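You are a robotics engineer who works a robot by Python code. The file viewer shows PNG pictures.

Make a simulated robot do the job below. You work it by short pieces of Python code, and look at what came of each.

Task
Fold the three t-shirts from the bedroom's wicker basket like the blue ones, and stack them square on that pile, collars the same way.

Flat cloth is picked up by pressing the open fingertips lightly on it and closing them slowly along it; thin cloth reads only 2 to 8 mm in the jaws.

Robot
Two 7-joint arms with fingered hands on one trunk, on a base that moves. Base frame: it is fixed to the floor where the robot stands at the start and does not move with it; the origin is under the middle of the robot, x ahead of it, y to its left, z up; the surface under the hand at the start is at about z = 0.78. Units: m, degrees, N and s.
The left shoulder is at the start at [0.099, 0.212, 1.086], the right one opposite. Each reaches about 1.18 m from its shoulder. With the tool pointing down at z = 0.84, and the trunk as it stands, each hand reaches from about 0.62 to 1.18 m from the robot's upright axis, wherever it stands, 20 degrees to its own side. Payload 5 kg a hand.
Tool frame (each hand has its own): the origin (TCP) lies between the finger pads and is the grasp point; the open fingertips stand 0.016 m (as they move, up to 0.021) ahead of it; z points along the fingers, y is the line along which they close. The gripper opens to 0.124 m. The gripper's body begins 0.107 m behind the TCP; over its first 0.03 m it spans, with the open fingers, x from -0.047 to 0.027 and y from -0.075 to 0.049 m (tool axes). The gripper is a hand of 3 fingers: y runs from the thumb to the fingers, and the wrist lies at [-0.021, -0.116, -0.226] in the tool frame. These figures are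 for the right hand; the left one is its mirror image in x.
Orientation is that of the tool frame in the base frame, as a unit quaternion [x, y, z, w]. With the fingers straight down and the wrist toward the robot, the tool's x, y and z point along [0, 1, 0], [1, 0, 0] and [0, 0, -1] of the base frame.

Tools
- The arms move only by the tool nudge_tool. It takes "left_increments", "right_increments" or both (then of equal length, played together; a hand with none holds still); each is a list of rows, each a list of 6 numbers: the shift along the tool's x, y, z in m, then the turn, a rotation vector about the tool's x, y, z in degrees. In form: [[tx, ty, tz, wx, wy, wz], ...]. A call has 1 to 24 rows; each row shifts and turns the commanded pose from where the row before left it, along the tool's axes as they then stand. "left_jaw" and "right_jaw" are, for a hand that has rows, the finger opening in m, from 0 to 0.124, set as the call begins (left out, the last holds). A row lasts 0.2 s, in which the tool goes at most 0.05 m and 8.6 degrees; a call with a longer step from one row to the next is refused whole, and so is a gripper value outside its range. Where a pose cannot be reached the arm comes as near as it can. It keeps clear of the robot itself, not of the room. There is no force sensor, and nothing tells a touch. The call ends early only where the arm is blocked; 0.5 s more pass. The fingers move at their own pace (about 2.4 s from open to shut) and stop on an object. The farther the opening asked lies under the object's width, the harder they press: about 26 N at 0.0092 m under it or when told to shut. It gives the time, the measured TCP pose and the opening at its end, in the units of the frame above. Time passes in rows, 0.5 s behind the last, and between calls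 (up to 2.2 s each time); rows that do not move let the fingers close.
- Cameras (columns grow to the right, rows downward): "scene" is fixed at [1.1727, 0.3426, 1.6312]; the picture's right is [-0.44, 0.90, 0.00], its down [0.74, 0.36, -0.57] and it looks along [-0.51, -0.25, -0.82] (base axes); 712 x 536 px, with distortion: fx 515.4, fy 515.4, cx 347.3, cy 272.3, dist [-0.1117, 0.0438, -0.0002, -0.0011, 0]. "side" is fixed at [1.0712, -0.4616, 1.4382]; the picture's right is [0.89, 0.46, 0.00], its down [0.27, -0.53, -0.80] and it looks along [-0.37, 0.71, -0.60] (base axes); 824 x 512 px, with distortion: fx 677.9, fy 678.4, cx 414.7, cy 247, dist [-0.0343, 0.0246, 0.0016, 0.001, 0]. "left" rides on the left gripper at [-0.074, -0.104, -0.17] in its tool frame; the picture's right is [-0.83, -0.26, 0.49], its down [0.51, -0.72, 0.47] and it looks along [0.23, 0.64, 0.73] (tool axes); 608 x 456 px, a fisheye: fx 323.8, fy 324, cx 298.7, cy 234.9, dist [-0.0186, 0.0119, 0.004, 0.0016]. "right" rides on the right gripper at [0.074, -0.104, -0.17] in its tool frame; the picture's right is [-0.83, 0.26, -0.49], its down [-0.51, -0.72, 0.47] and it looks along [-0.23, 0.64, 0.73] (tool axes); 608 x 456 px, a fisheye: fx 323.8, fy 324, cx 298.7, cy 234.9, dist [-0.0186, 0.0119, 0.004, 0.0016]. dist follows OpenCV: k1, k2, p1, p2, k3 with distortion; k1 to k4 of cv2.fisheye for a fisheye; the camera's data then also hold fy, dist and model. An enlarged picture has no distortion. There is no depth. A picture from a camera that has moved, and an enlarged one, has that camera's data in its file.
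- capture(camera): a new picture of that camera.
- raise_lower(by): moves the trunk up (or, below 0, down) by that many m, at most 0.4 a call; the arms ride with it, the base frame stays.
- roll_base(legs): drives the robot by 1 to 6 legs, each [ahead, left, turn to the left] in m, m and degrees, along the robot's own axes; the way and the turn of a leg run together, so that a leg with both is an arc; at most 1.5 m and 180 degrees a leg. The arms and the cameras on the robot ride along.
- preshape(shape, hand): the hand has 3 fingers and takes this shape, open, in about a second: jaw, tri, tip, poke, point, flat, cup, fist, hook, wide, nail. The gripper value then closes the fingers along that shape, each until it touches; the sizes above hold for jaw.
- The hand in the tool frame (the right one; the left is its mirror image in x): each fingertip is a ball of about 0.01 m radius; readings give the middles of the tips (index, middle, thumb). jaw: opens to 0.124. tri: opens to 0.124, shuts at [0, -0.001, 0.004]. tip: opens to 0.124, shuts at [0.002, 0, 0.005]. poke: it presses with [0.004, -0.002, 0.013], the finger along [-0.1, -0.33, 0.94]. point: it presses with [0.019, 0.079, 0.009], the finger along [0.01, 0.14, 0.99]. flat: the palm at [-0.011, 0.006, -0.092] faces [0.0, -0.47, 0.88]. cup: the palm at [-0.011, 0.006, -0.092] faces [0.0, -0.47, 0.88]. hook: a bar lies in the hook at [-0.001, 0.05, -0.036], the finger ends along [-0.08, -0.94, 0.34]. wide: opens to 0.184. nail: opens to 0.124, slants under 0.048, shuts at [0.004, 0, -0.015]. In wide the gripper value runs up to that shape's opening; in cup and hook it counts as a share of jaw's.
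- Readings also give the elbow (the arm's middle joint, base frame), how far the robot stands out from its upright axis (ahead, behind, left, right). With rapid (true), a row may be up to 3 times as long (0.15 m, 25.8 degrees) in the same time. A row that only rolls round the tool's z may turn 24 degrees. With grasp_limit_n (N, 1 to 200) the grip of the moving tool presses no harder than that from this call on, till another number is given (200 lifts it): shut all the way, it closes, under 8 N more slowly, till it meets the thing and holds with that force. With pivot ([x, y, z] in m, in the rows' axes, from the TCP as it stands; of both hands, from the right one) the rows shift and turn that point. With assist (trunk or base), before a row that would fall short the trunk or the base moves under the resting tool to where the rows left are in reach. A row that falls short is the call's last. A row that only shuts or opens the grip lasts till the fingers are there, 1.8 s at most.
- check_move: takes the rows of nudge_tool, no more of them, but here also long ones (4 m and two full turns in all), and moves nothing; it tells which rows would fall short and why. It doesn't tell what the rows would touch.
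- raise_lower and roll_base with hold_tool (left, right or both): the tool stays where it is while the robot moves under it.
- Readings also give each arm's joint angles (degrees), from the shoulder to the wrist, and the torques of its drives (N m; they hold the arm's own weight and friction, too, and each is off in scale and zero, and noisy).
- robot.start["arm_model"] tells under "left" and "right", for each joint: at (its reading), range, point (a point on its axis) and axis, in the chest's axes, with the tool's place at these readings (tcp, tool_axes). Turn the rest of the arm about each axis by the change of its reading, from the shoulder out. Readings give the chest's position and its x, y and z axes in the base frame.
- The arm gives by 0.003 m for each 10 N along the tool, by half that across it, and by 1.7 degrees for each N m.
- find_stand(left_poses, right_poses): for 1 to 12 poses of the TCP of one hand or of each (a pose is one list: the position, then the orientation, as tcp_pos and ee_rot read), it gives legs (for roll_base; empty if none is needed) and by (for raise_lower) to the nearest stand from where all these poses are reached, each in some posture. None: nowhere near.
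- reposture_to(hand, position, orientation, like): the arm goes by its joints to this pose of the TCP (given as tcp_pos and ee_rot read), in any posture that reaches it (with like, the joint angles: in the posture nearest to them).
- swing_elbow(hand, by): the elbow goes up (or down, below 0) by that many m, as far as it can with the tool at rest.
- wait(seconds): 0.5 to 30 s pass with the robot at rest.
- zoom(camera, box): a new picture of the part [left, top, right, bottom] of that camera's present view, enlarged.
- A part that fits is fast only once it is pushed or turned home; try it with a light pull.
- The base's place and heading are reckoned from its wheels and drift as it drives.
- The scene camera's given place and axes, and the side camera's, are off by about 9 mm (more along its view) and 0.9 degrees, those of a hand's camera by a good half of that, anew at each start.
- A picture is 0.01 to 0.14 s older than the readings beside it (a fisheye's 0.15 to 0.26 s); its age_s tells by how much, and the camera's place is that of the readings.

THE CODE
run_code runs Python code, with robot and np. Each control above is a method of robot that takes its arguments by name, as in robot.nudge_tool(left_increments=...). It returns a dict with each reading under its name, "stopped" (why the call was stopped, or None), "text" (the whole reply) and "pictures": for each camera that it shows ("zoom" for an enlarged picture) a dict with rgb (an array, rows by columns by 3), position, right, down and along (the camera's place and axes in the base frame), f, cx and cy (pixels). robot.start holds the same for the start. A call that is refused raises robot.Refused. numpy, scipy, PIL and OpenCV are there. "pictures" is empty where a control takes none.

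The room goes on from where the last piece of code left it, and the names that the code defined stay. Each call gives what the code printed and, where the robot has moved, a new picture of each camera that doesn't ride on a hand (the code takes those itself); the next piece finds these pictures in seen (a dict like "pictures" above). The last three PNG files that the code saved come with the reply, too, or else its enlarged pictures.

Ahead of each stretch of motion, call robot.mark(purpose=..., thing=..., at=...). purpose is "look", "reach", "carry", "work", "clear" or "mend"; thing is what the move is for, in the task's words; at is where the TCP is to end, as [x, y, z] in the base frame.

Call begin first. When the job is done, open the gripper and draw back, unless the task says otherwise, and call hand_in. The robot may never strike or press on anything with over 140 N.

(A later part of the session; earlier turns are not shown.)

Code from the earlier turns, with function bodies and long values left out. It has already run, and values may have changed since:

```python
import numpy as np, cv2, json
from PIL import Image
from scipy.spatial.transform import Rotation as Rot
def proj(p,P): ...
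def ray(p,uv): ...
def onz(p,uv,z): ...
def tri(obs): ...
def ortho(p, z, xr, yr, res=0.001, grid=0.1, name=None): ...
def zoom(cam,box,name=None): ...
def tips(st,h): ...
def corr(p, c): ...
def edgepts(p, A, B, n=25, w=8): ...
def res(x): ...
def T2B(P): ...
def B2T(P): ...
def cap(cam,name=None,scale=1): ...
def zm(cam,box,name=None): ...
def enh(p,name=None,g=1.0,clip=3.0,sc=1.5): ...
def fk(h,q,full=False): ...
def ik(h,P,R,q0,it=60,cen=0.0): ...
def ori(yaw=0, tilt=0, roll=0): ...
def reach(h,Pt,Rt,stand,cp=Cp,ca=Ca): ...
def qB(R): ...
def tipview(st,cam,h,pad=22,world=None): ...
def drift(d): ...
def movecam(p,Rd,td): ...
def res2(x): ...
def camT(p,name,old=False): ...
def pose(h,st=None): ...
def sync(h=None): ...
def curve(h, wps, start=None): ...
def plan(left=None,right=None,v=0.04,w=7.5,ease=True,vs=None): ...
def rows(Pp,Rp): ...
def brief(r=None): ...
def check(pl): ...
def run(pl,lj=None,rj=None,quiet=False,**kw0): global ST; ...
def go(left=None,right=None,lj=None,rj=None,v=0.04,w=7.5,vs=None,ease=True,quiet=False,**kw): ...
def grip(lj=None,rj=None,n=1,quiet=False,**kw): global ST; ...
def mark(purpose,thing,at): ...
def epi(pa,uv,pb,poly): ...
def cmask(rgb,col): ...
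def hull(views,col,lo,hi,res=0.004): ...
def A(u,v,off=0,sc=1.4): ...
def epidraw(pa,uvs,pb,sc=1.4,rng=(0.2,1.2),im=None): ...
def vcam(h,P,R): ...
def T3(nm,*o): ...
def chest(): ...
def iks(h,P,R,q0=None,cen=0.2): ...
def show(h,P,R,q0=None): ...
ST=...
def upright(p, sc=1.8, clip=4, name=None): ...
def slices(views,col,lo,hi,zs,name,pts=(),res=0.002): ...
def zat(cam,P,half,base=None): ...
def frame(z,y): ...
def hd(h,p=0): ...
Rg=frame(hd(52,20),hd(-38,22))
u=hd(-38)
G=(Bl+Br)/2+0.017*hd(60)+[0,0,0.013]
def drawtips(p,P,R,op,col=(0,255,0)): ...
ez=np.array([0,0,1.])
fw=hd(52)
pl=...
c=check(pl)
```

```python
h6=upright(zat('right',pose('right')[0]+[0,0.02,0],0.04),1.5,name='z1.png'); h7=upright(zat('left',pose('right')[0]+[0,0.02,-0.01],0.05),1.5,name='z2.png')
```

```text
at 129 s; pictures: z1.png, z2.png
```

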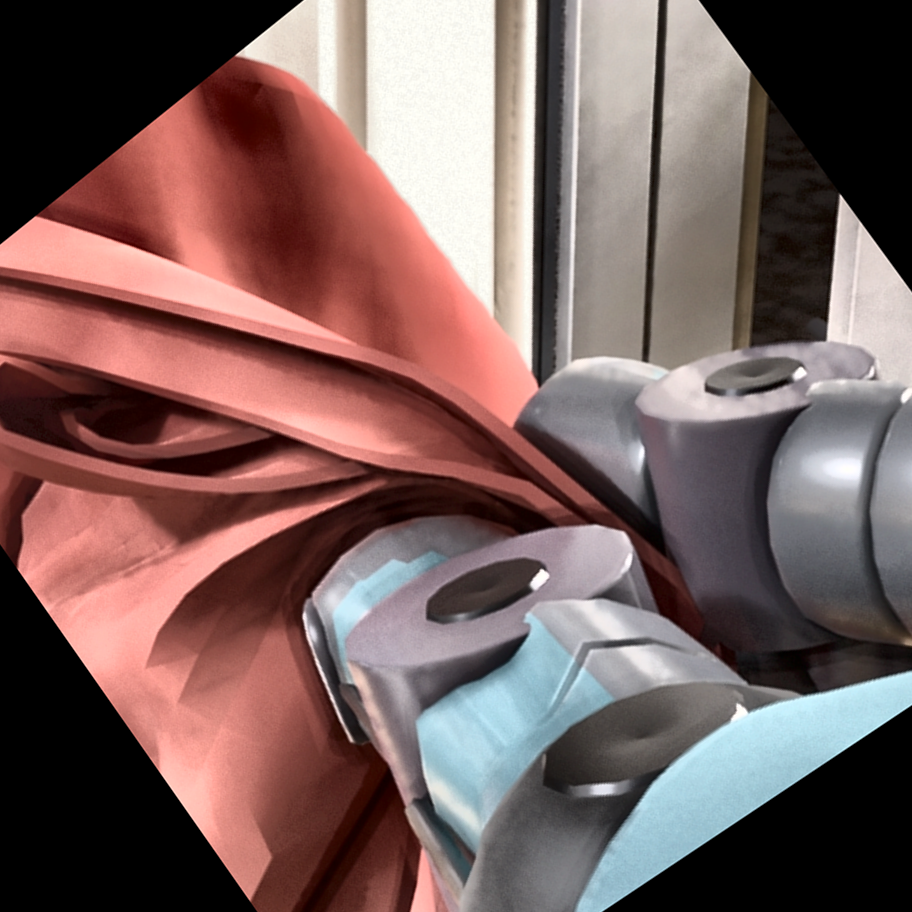

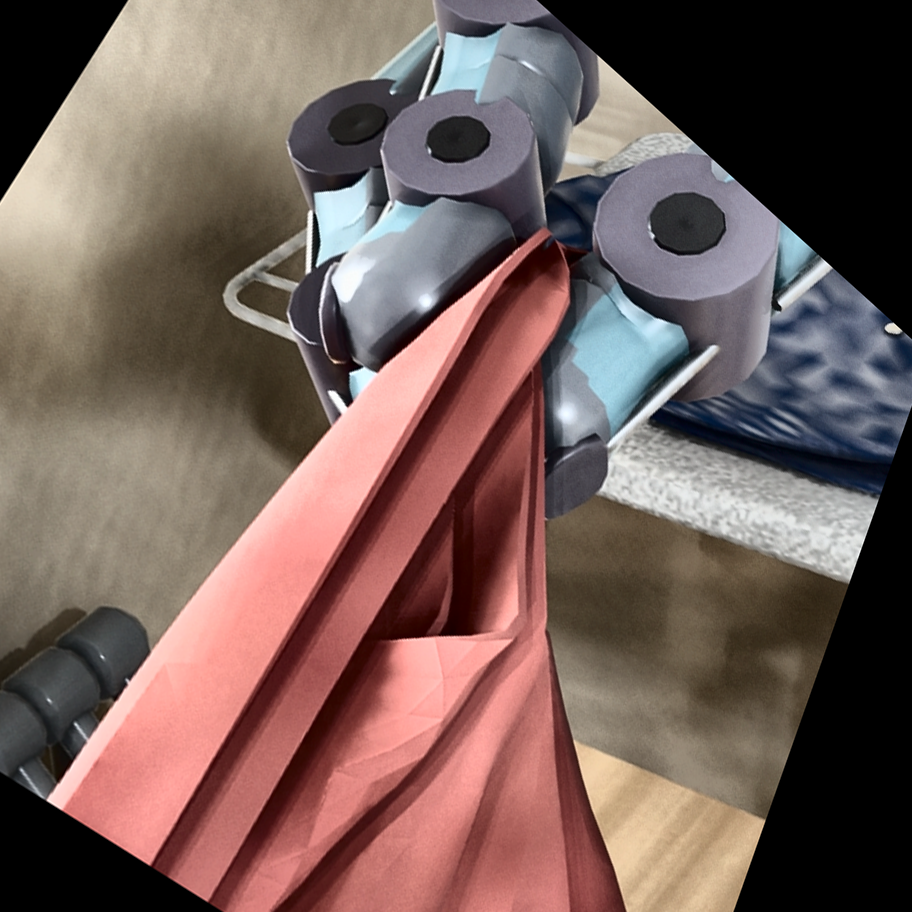

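```python
pl=plan(left=[((0.28,-0.54,1.355),ori(20,0,-45)),((0.25,-0.43,1.33),ori(10,0,-50)),((0.20,-0.38,1.16),ori(0,0,-78))],right=[(None,None),((0.27,-0.68,1.40),None),((0.27,-0.63,1.44),None)],vs=[0.003,0.03,0.035],w=4); c=check(pl)
if 'every row' in c['text']:
    mark('reach','left hem corner of the red t-shirt',(0.20,-0.38,1.16))
    run(pl,lj=0.05)
```

```text
check: every row is in reach
left fingertips at the last pose, as now bent (base frame): [[0.71, 0.088, 1.169], [0.706, 0.094, 1.142], [0.692, 0.087, 1.158]]
right fingertips at the last pose, as now bent (base frame): [[0.834, -0.124, 1.446], [0.836, -0.131, 1.423], [0.818, -0.131, 1.436]]
t=132.8 stop=None
 left p=[ 0.2    -0.3794  1.1595] err=[ 0.   0.6 -0.5] 0.1deg open=0.0515 q=[ 83  85 -52 103 159 -37   8] el=[-0.35 -0.06  1.17]
 right p=[ 0.2706 -0.6281  1.4402] err=[0.6 1.9 0.2] 0.5deg open=0.0000 q=[123  32 -58 100  74 -48 102] el=[-0.   -1.19  1.24]
at 133 s; pictures: scene, side
```

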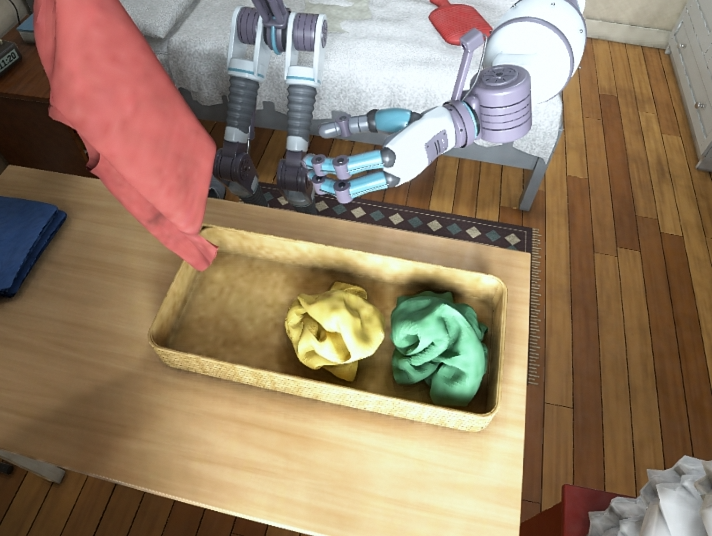

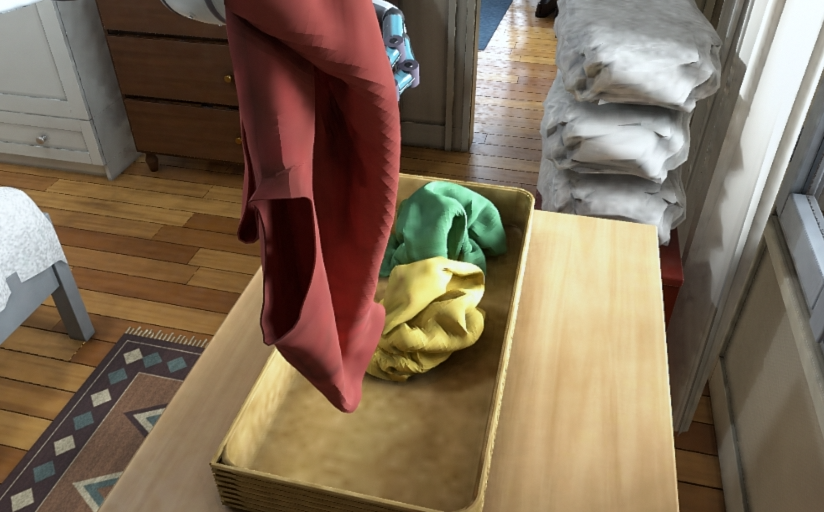

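```python
hold=pose('right')[0]
h1=upright(zat('left',(0.26,-0.60,1.16),0.19),2.0,name='z1.png')
h2=zm('scene',[110,90,270,280]); enh(h2,'z2.png',sc=1.8)
h3=zm('side',[200,130,440,420]); enh(h3,'z3.png',sc=1.8);
```

```text
at 137 s; pictures: z1.png, z2.png, z3.png
```

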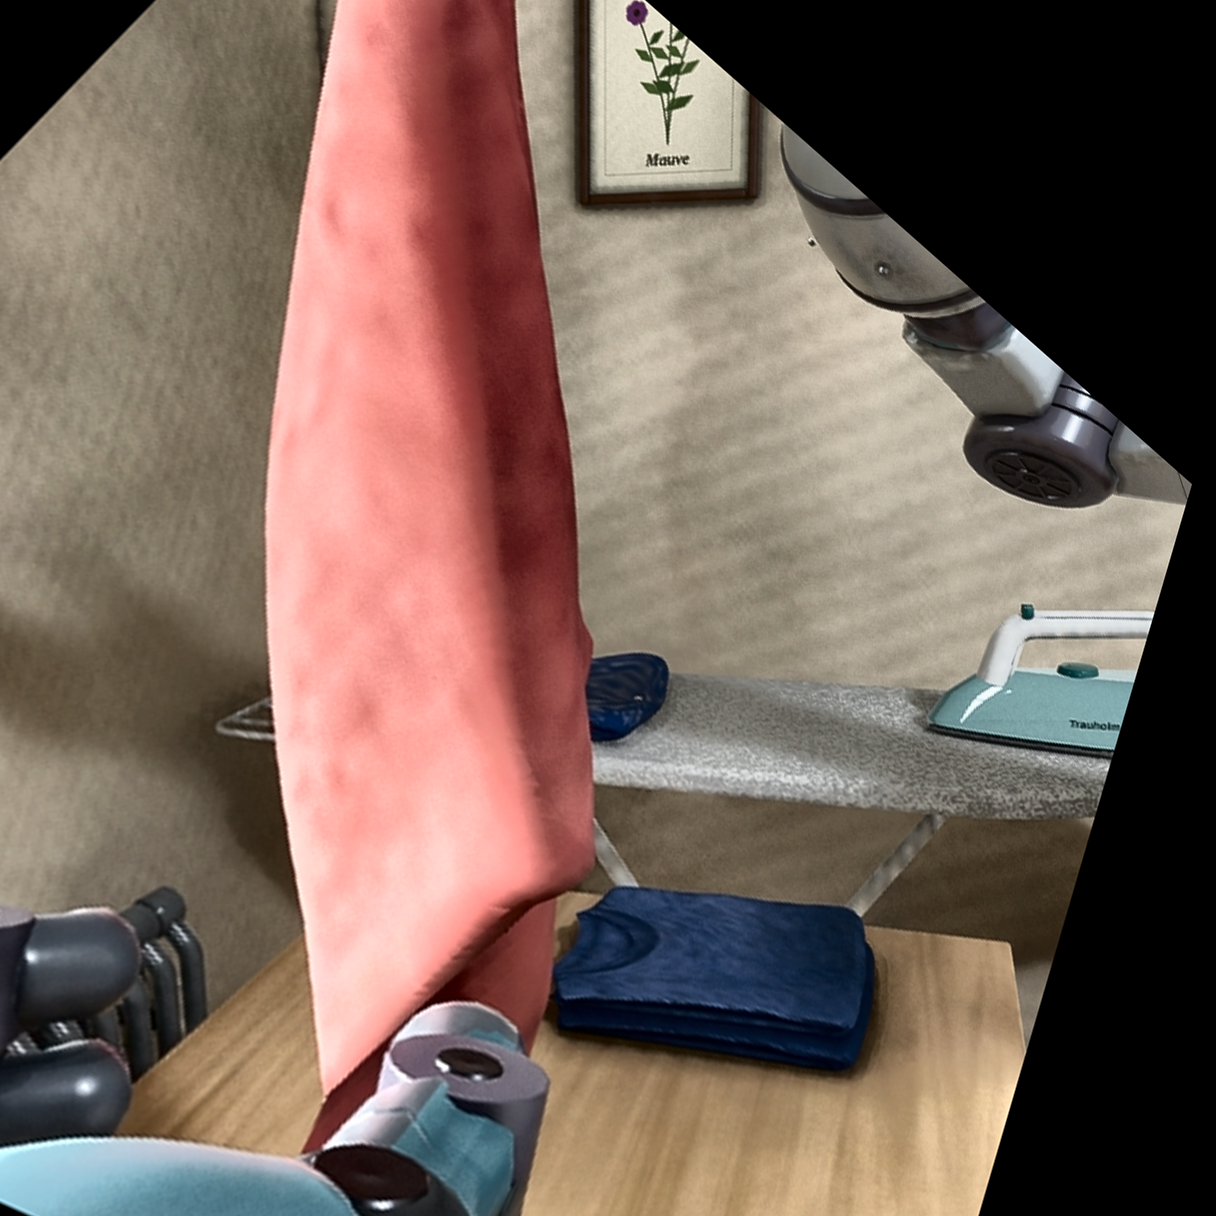

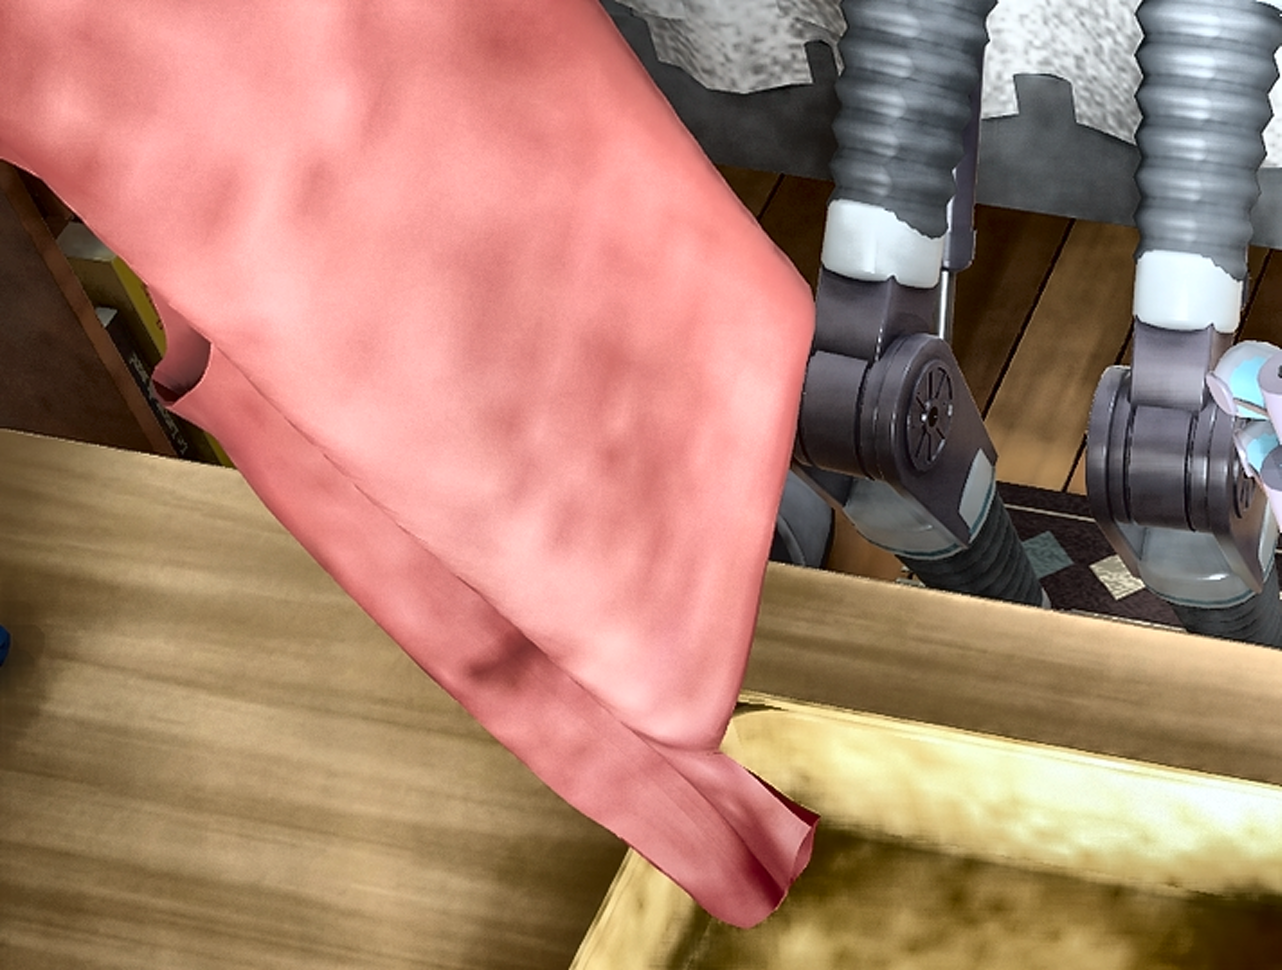

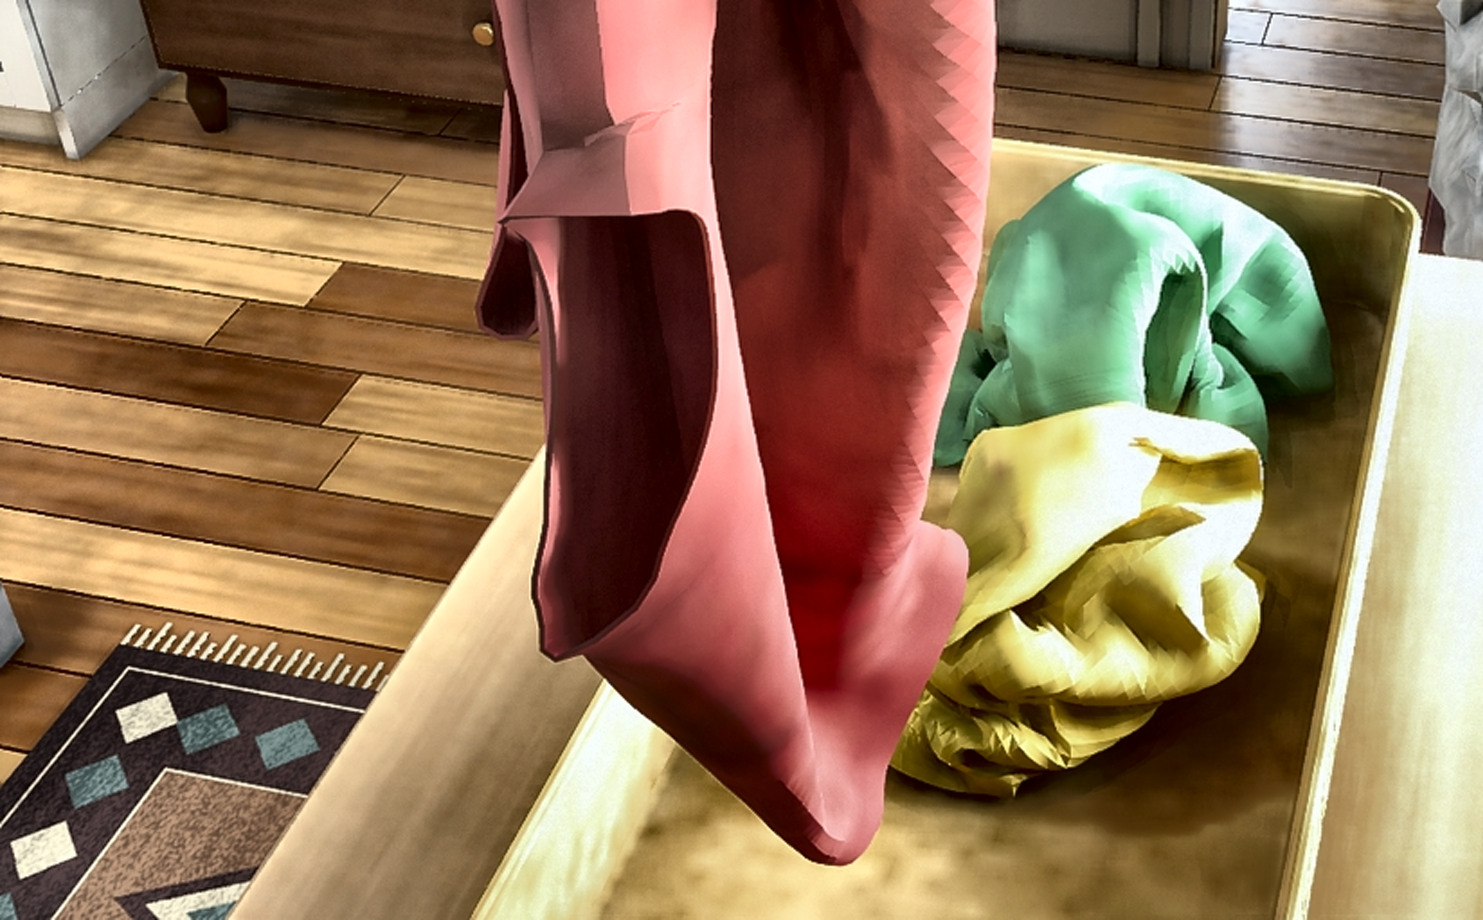

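```python
s=1.8
T3('A',(h1,(592,872)),(h3,(505/s,337/s)))
T3('A2',(h1,(592,860)),(h3,(480/s,315/s)))
T3('bulge',(h1,(530,895)),(h2,(812/s,315/s)))
T3('armpit',(h1,(328,1098)),(h2,(720/s,750/s)),(h3,(922/s,520/s)))
T3('neck low',(h2,(165/s,402/s)),(h3,(555/s,660/s)))
T3('neck up',(h1,(588,640)),(h3,(500/s,215/s)))
h4=zm('side',[210,150,310,270]); enh(h4,'z1.png',sc=1.6)
vv=[cap('left'),cap('scene'),cap('side')]
slices(vv,'red',(0.15,-0.74),(0.40,-0.48),(1.10,1.13,1.16),'z2.png')
```

```text
A [ 0.19  -0.585  1.104] [0.0063, 0.0063] d=0.348
A2 [ 0.187 -0.585  1.11 ] [0.0093, 0.0093] d=0.343
bulge [ 0.196 -0.527  1.123] [0.0037, 0.0037] d=0.341
armpit [ 0.281 -0.547  1.026] [0.0022, 0.0013, 0.0032] d=0.422
neck low [ 0.253 -0.705  1.113] [0.0022, 0.0022] d=0.337
neck up [ 0.21  -0.626  1.172] [0.0014, 0.0014] d=0.274
at 137 s; pictures: z1.png, z2.png
```

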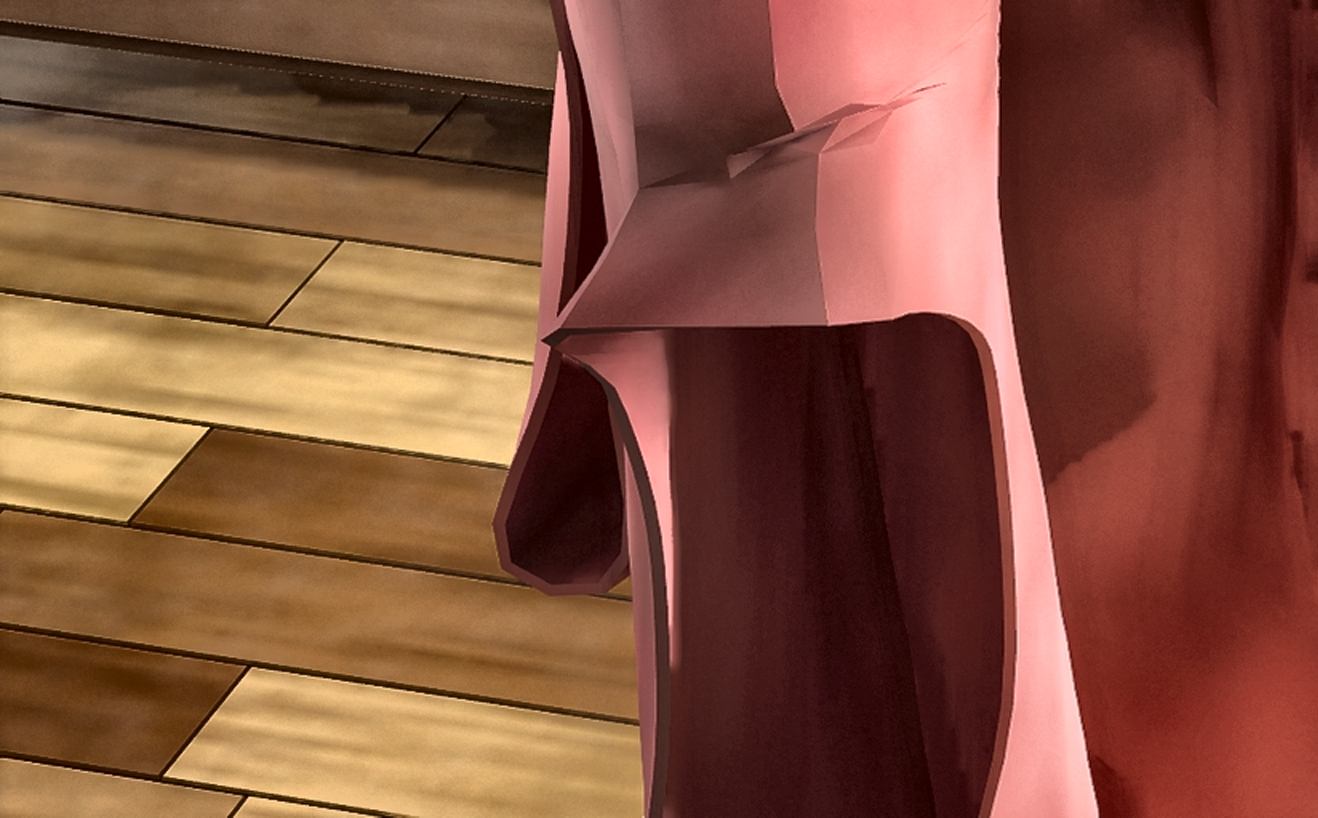

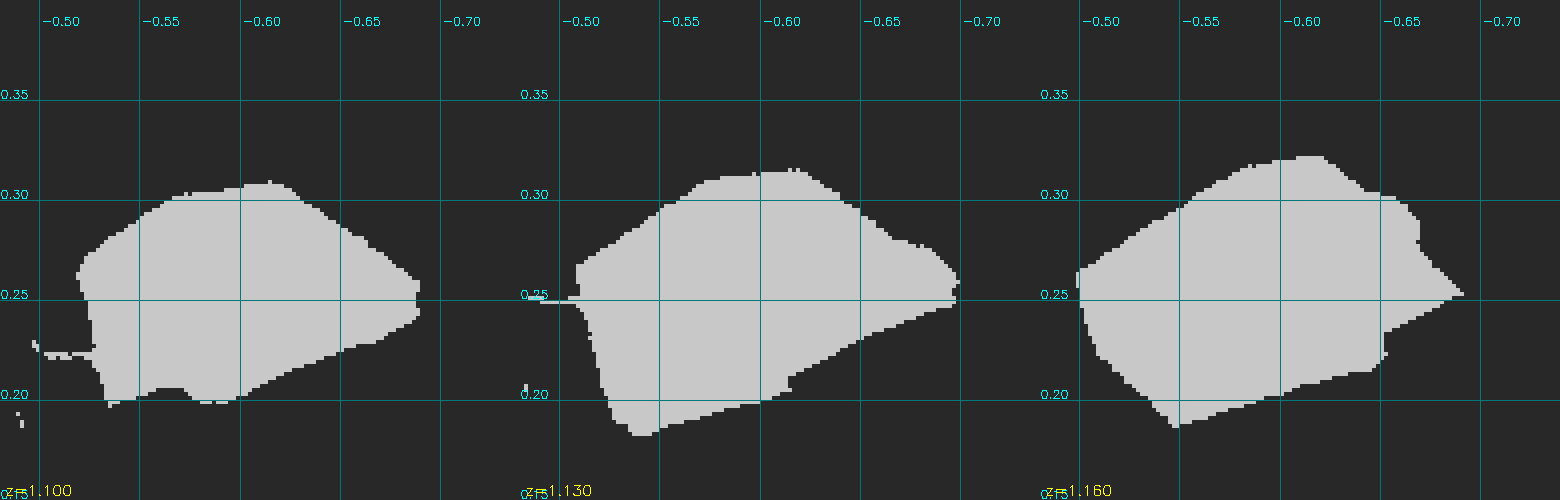

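```python
pl=plan(right=[((0.33,-0.63,1.48),ori(-45,0,80)),((0.38,-0.64,1.51),ori(-100,0,88))],left=[((0.20,-0.40,1.15),ori(25,0,-82)),((0.24,-0.48,1.15),ori(58,0,-88))],w=6.0); c=check(pl)
if 'every row' in c['text']:
    mark('reach','left hem corner of the red t-shirt',(0.24,-0.48,1.15))
    run(pl,lj=0.03)
```

```text
check: every row is in reach
left fingertips at the last pose, as now bent (base frame): [[0.783, 0.038, 1.157], [0.782, 0.038, 1.134], [0.758, -0.029, 1.149]]
right fingertips at the last pose, as now bent (base frame): [[0.946, -0.12, 1.518], [0.945, -0.121, 1.494], [0.945, -0.103, 1.507]]
t=145.5 stop=None
 left p=[ 0.2396 -0.4793  1.1495] err=[-0.4  0.7 -0.5] 0.4deg open=0.0296 q=[ 46  32  -4 135   2 -63 120] el=[-0.27 -0.29  0.82]
 right p=[ 0.3809 -0.638   1.5097] err=[ 0.9  2.  -0.3] 0.2deg open=0.0000 q=[ 124  -13  -52   64  -32 -115  140] el=[ 0.04 -0.82  1.25]
at 146 s; pictures: scene, side
```

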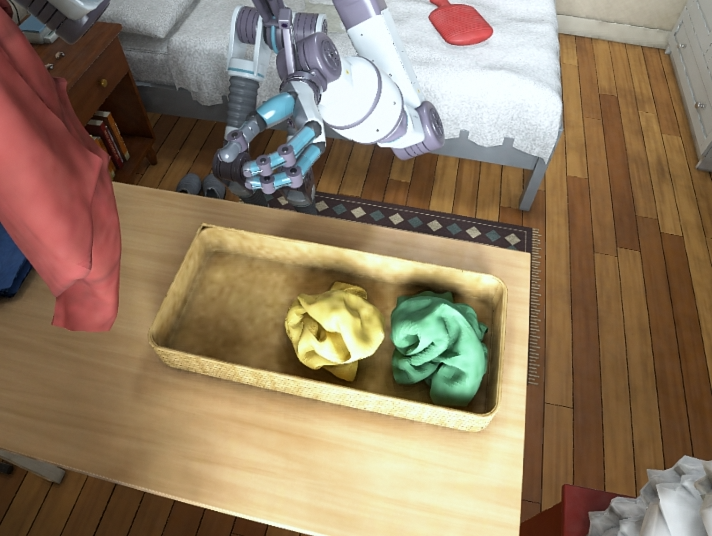

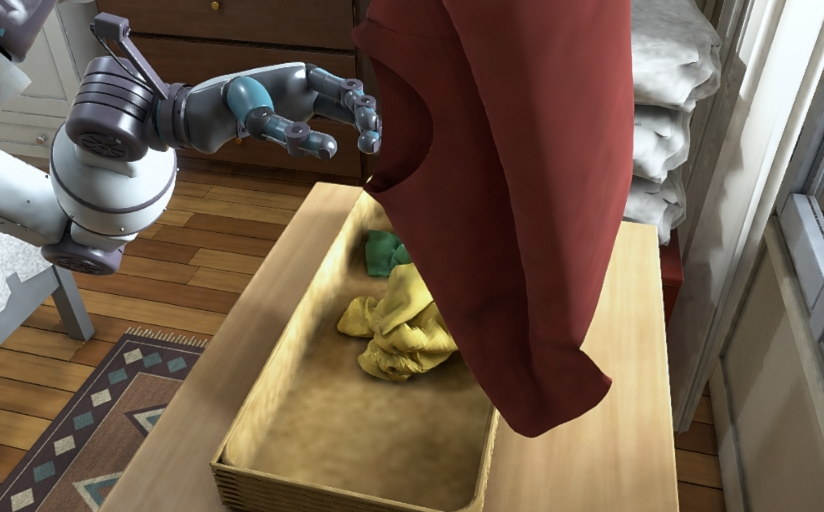

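```python
hold=pose('right')[0]
Ap=np.array([0.43,-0.575,1.18])
h1=upright(zat('left',Ap,0.09),1.7,name='z1.png')
h2=zat('scene',Ap,0.08); enh(h2,'z2.png',sc=1.7);
```

```text
at 147 s; pictures: z1.png, z2.png
```

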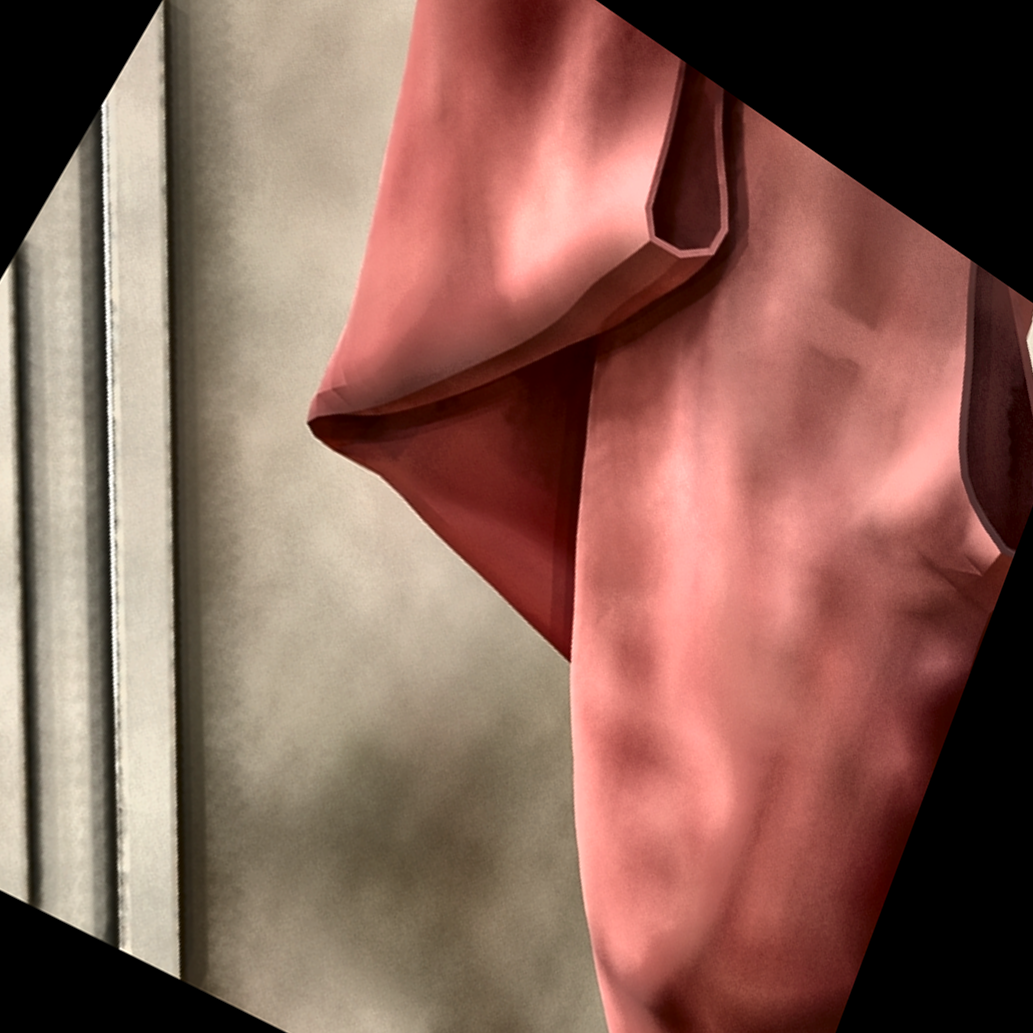

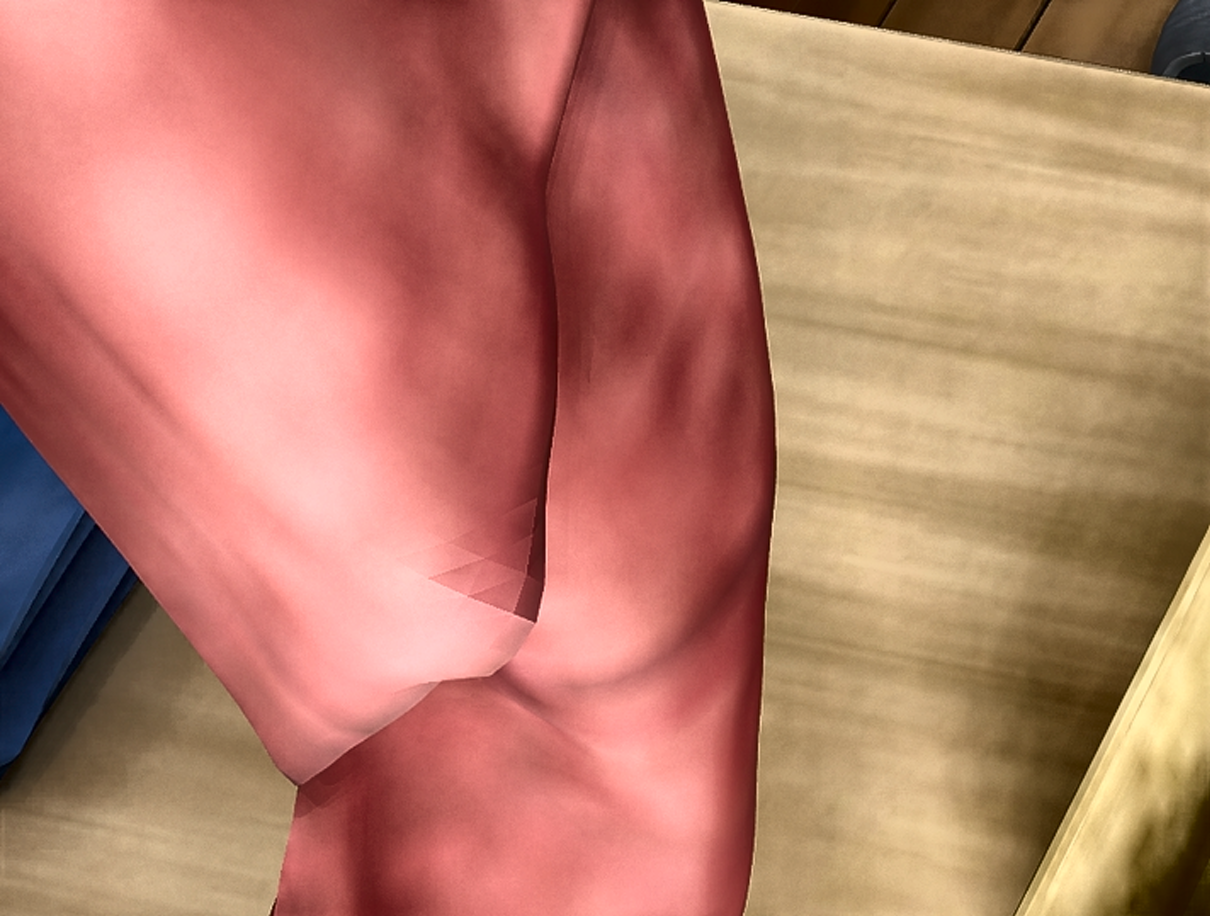

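```python
h2b=zat('scene',(0.39,-0.57,1.21),0.07)
Image.fromarray(epidraw(h1,[(650,230),(690,255),(540,335),(310,425)],h2b,sc=1.7)).save('z1.png')
seam=np.array([(596,0),(548,190),(558,320),(545,480),(538,620)])/1.7
for uv in [(652,235),(600,275),(540,333),(450,375),(315,415)]: print(uv,[np.round(x,3) for x in epi(h1,uv,h2,seam)])
vv=[cap('left'),cap('scene'),cap('side')]
Rr=Rot.from_euler('z',-100,degrees=True); tt=hold-Rr.apply([0.2706,-0.6281,1.4402])
print(Rr.apply([0.2,-0.59,1.10])+tt)
T3('A via old side',(h1,(685,252)),(movecam(h4,Rr,tt),(570/1.6,592/1.6)))
```

```text
(652, 235) [array([ 0.372, -0.593,  1.232]), array([0.007, 0.007])]
(600, 275) [array([ 0.374, -0.589,  1.229]), array([0.002, 0.002])]
(540, 333) [array([ 0.392, -0.586,  1.221]), array([0., 0.])]
(450, 375) [array([ 0.419, -0.577,  1.213]), array([0., 0.])]
(315, 415) [array([ 0.462, -0.56 ,  1.203]), array([0., 0.])]
[ 0.43066446 -0.57511915  1.1695    ]
A via old side [ 0.351 -0.595  1.236] [0.0023, 0.0023] d=0.279
at 147 s; pictures: z1.png
```

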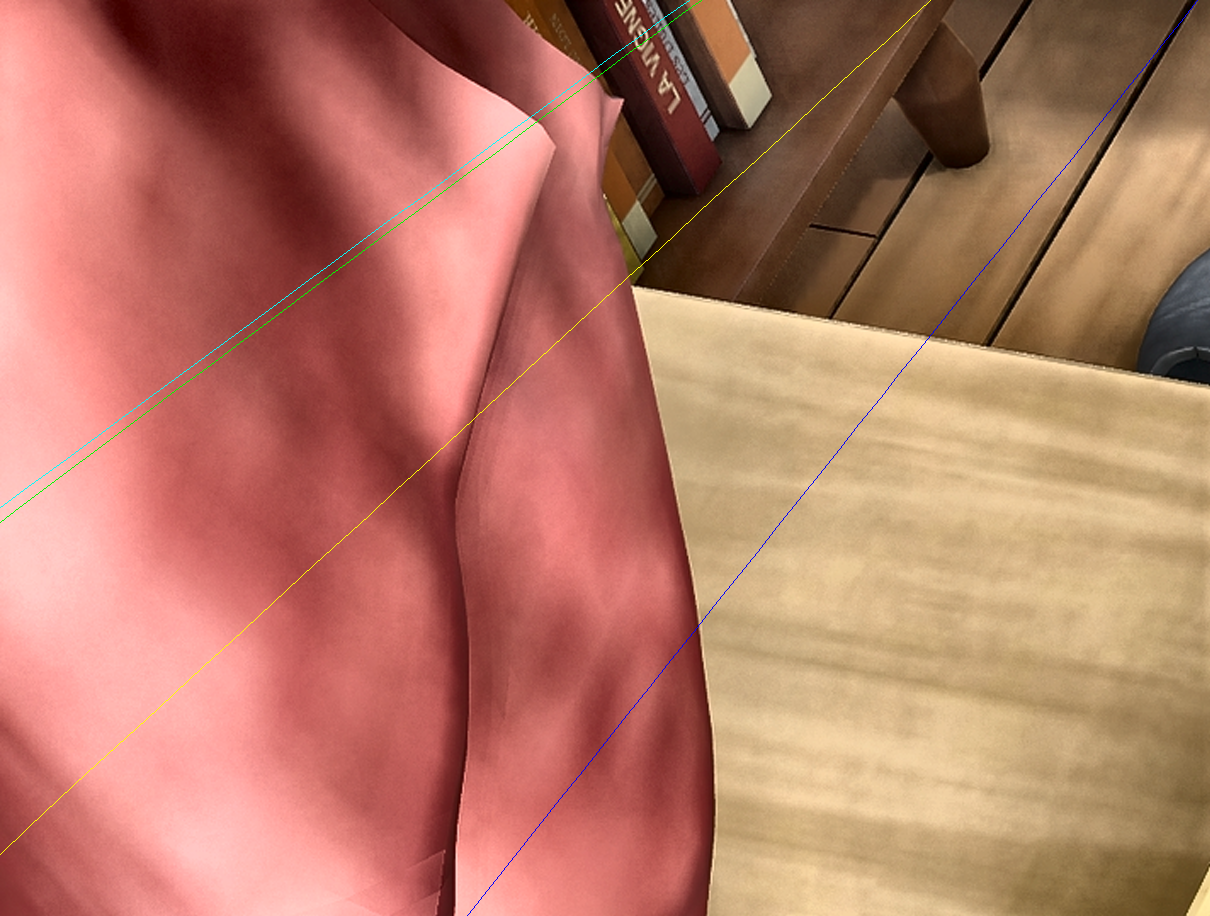

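```python
A_=T3('A',(h1,(652,232)),(h2b,(548/1.7,135/1.7)))
T3('neck low',(h1,(1005,550)),(h2b,(622/1.7,100/1.7)))
G=np.array([0.371,-0.595,1.249]); Rg=frame(hd(-3,10),hd(87,0)); u=hd(-93); fw=hd(-3)
show('left',G,Rg)
pl=plan(left=[(G-0.04*u-0.05*ez-0.07*fw,Rg),(G-0.022*u-0.047*ez-0.005*fw,Rg),(G+0.007*u-0.04*ez,Rg),(G+0.002*u,Rg)],vs=[0.035,0.02,0.012,0.012],w=6); c=check(pl)
if 'every row' in c['text']:
    mark('reach','left hem corner of the red t-shirt',G)
    run(pl)
    h6=upright(zat('left',G,0.05),1.5,name='z1.png'); h7=zat('scene',G,0.06); enh(h7,'z2.png')
```

```text
A [ 0.352 -0.591  1.236] [0.0011, 0.0011] d=0.279
neck low [ 0.302 -0.624  1.192] [0.0016, 0.0016] d=0.327
left [ 0.37 -0.6   1.25] e=0.0001 [ 68  -2 -19 110 -56 -70 130] el [-0.1  -0.56  0.85] wr [ 0.15 -0.7   1.19]
check: every row is in reach
left fingertips at the last pose, as now bent (base frame): [[0.92, -0.053, 1.257], [0.923, -0.052, 1.234], [0.93, -0.102, 1.249]]
t=150.3 stop=None
 left p=[ 0.3699 -0.5963  1.248 ] err=[-1.   0.7 -1. ] 0.6deg open=0.0296 q=[ 75  12 -32 110 -48 -83 140] el=[-0.06 -0.45  0.89]
 right p=[ 0.3808 -0.6382  1.5097] err=[ 0.8  1.8 -0.3] 0.2deg open=0.0000 q=[ 124  -13  -51   64  -32 -115  140] el=[ 0.04 -0.82  1.25]
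at 151 s; pictures: scene, side, z1.png, z2.png
```

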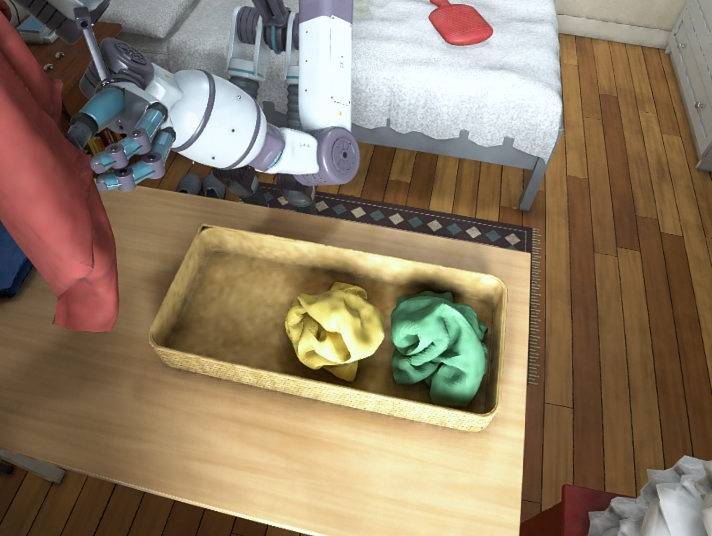

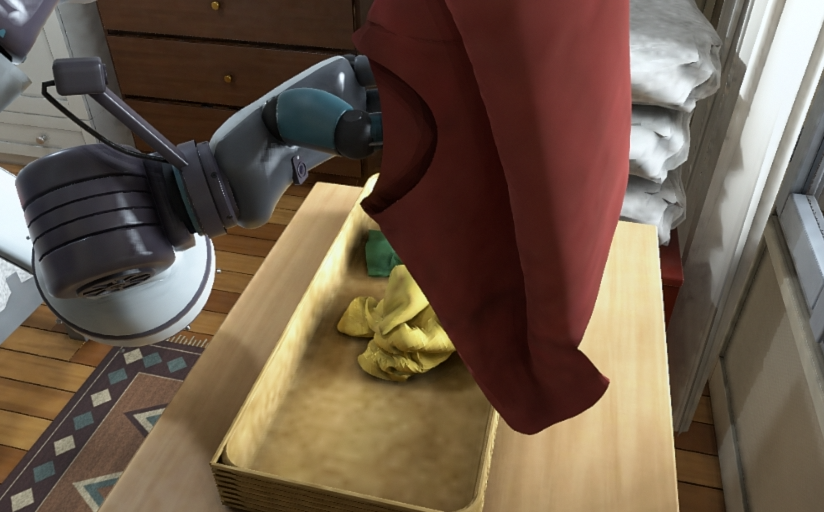

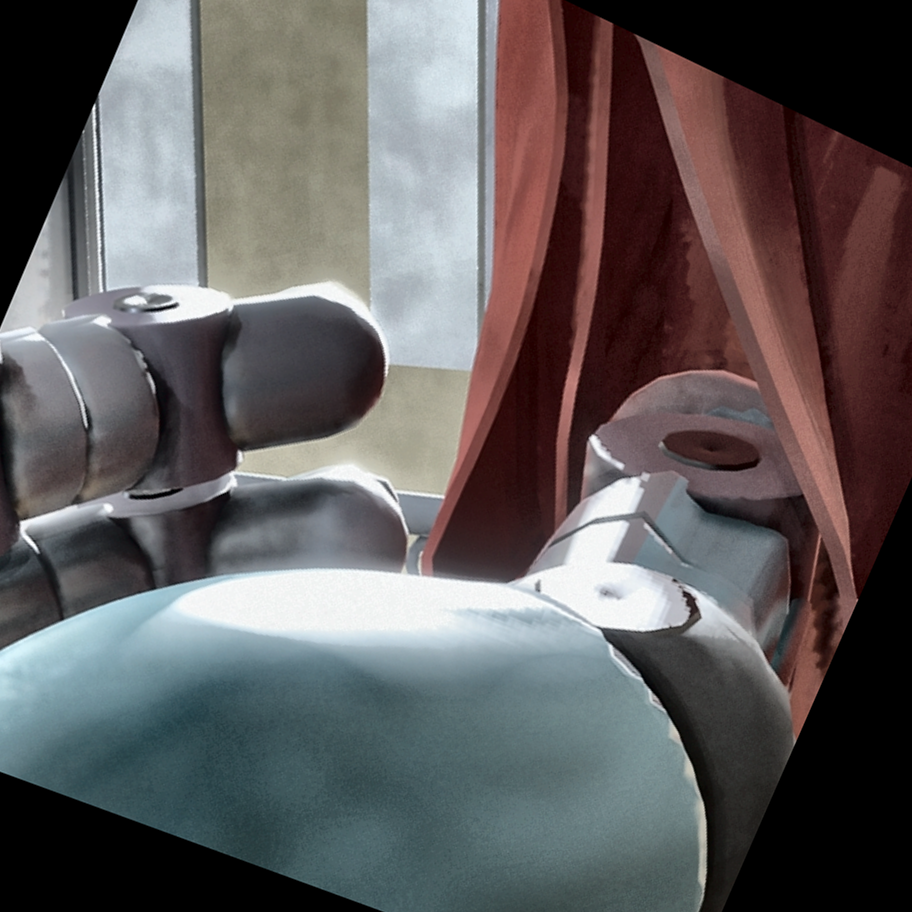

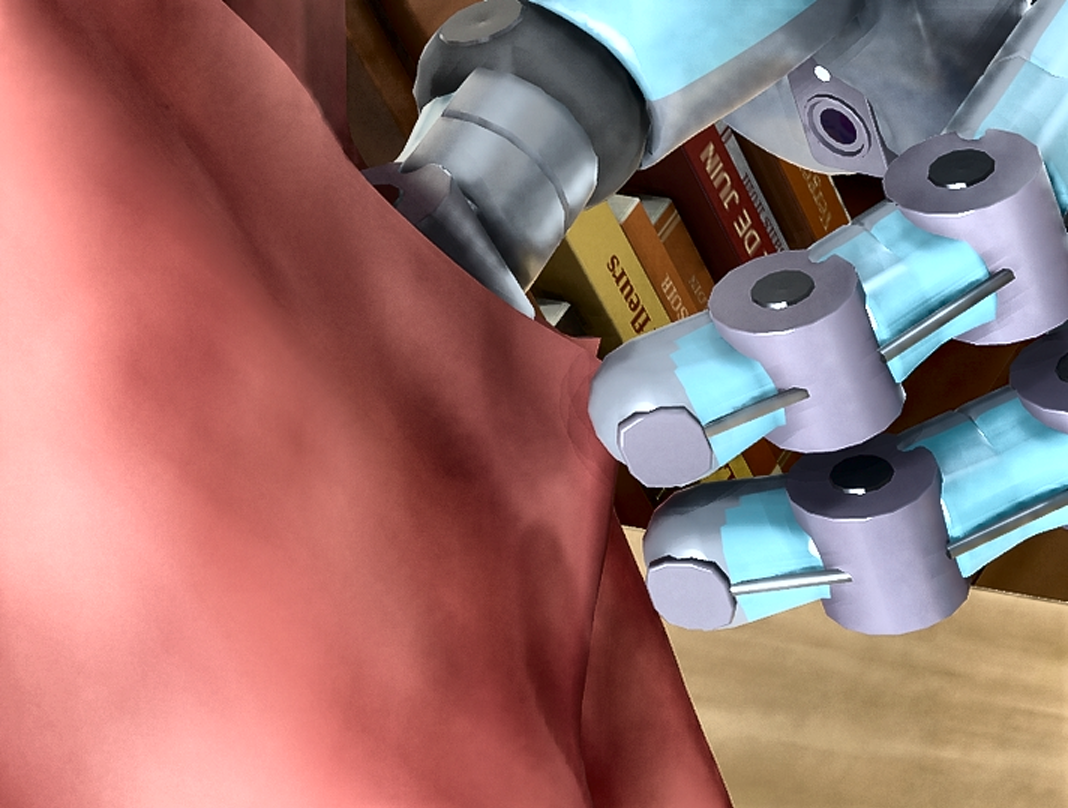

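```python
pl=plan(left=[((0.335,-0.545,1.29),ori(55,0,-90)),((0.28,-0.50,1.43),ori(5,0,-75))],right=[((0.35,-0.68,1.47),ori(-55,0,82)),((0.29,-0.73,1.36),ori(-5,0,70))],v=0.03,w=6.5); c=check(pl)
print(np.linalg.norm(pl['left'][0]-pl['right'][0],axis=1).round(3))
if 'every row' in c['text']:
    grip(lj=0.0,n=3,grasp_limit_n=9); print(ST['left_fingertips'])
    mark('work','red t-shirt: shake it out',(0.28,-0.50,1.43))
    run(pl)
    h6=upright(zat('right',(0.28,-0.58,1.32),0.18),1.5,name='z1.png'); h7=upright(zat('left',(0.28,-0.66,1.32),0.16),1.5,name='z2.png')
```

```text
check: every row is in reach
left fingertips at the last pose, as now bent (base frame): [[0.835, -0.002, 1.435], [0.833, 0.005, 1.413], [0.787, -0.015, 1.428]]
right fingertips at the last pose, as now bent (base frame): [[0.877, -0.217, 1.366], [0.879, -0.225, 1.343], [0.861, -0.223, 1.356]]
[0.265 0.264 0.262 0.258 0.252 0.245 0.238 0.231 0.225 0.218 0.211 0.205
 0.201 0.201 0.207 0.219 0.232 0.241]
t=152.1 stop=None
 left p=[ 0.37   -0.5963  1.2482] err=[-0.9  0.7 -0.8] 0.5deg open=0.0000 q=[ 75  12 -32 110 -48 -83 140] el=[-0.06 -0.45  0.89]
 right p=[ 0.3808 -0.6382  1.5097] err=[ 0.8  1.8 -0.3] 0.2deg open=0.0000 q=[ 124  -13  -52   64  -32 -115  140] el=[ 0.04 -0.82  1.25]
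[[-0.0088, 0.006, 0.0054], [0.0165, 0.004, 0.006], [0.0006, -0.0134, 0.0045]]
t=156.2 stop=None
 left p=[ 0.2802 -0.4979  1.4289] err=[ 0.2  2.1 -1.1] 0.3deg open=0.0000 q=[ 97  46 -15  96  90 -70  70] el=[-0.09 -0.2   1.1 ]
 right p=[ 0.289  -0.7292  1.3599] err=[-1.   0.8 -0.1] 0.4deg open=0.0000 q=[ 98  27 -29 106  62 -70  88] el=[-0.   -1.16  1.07]
at 158 s; pictures: scene, side, z1.png, z2.png
```

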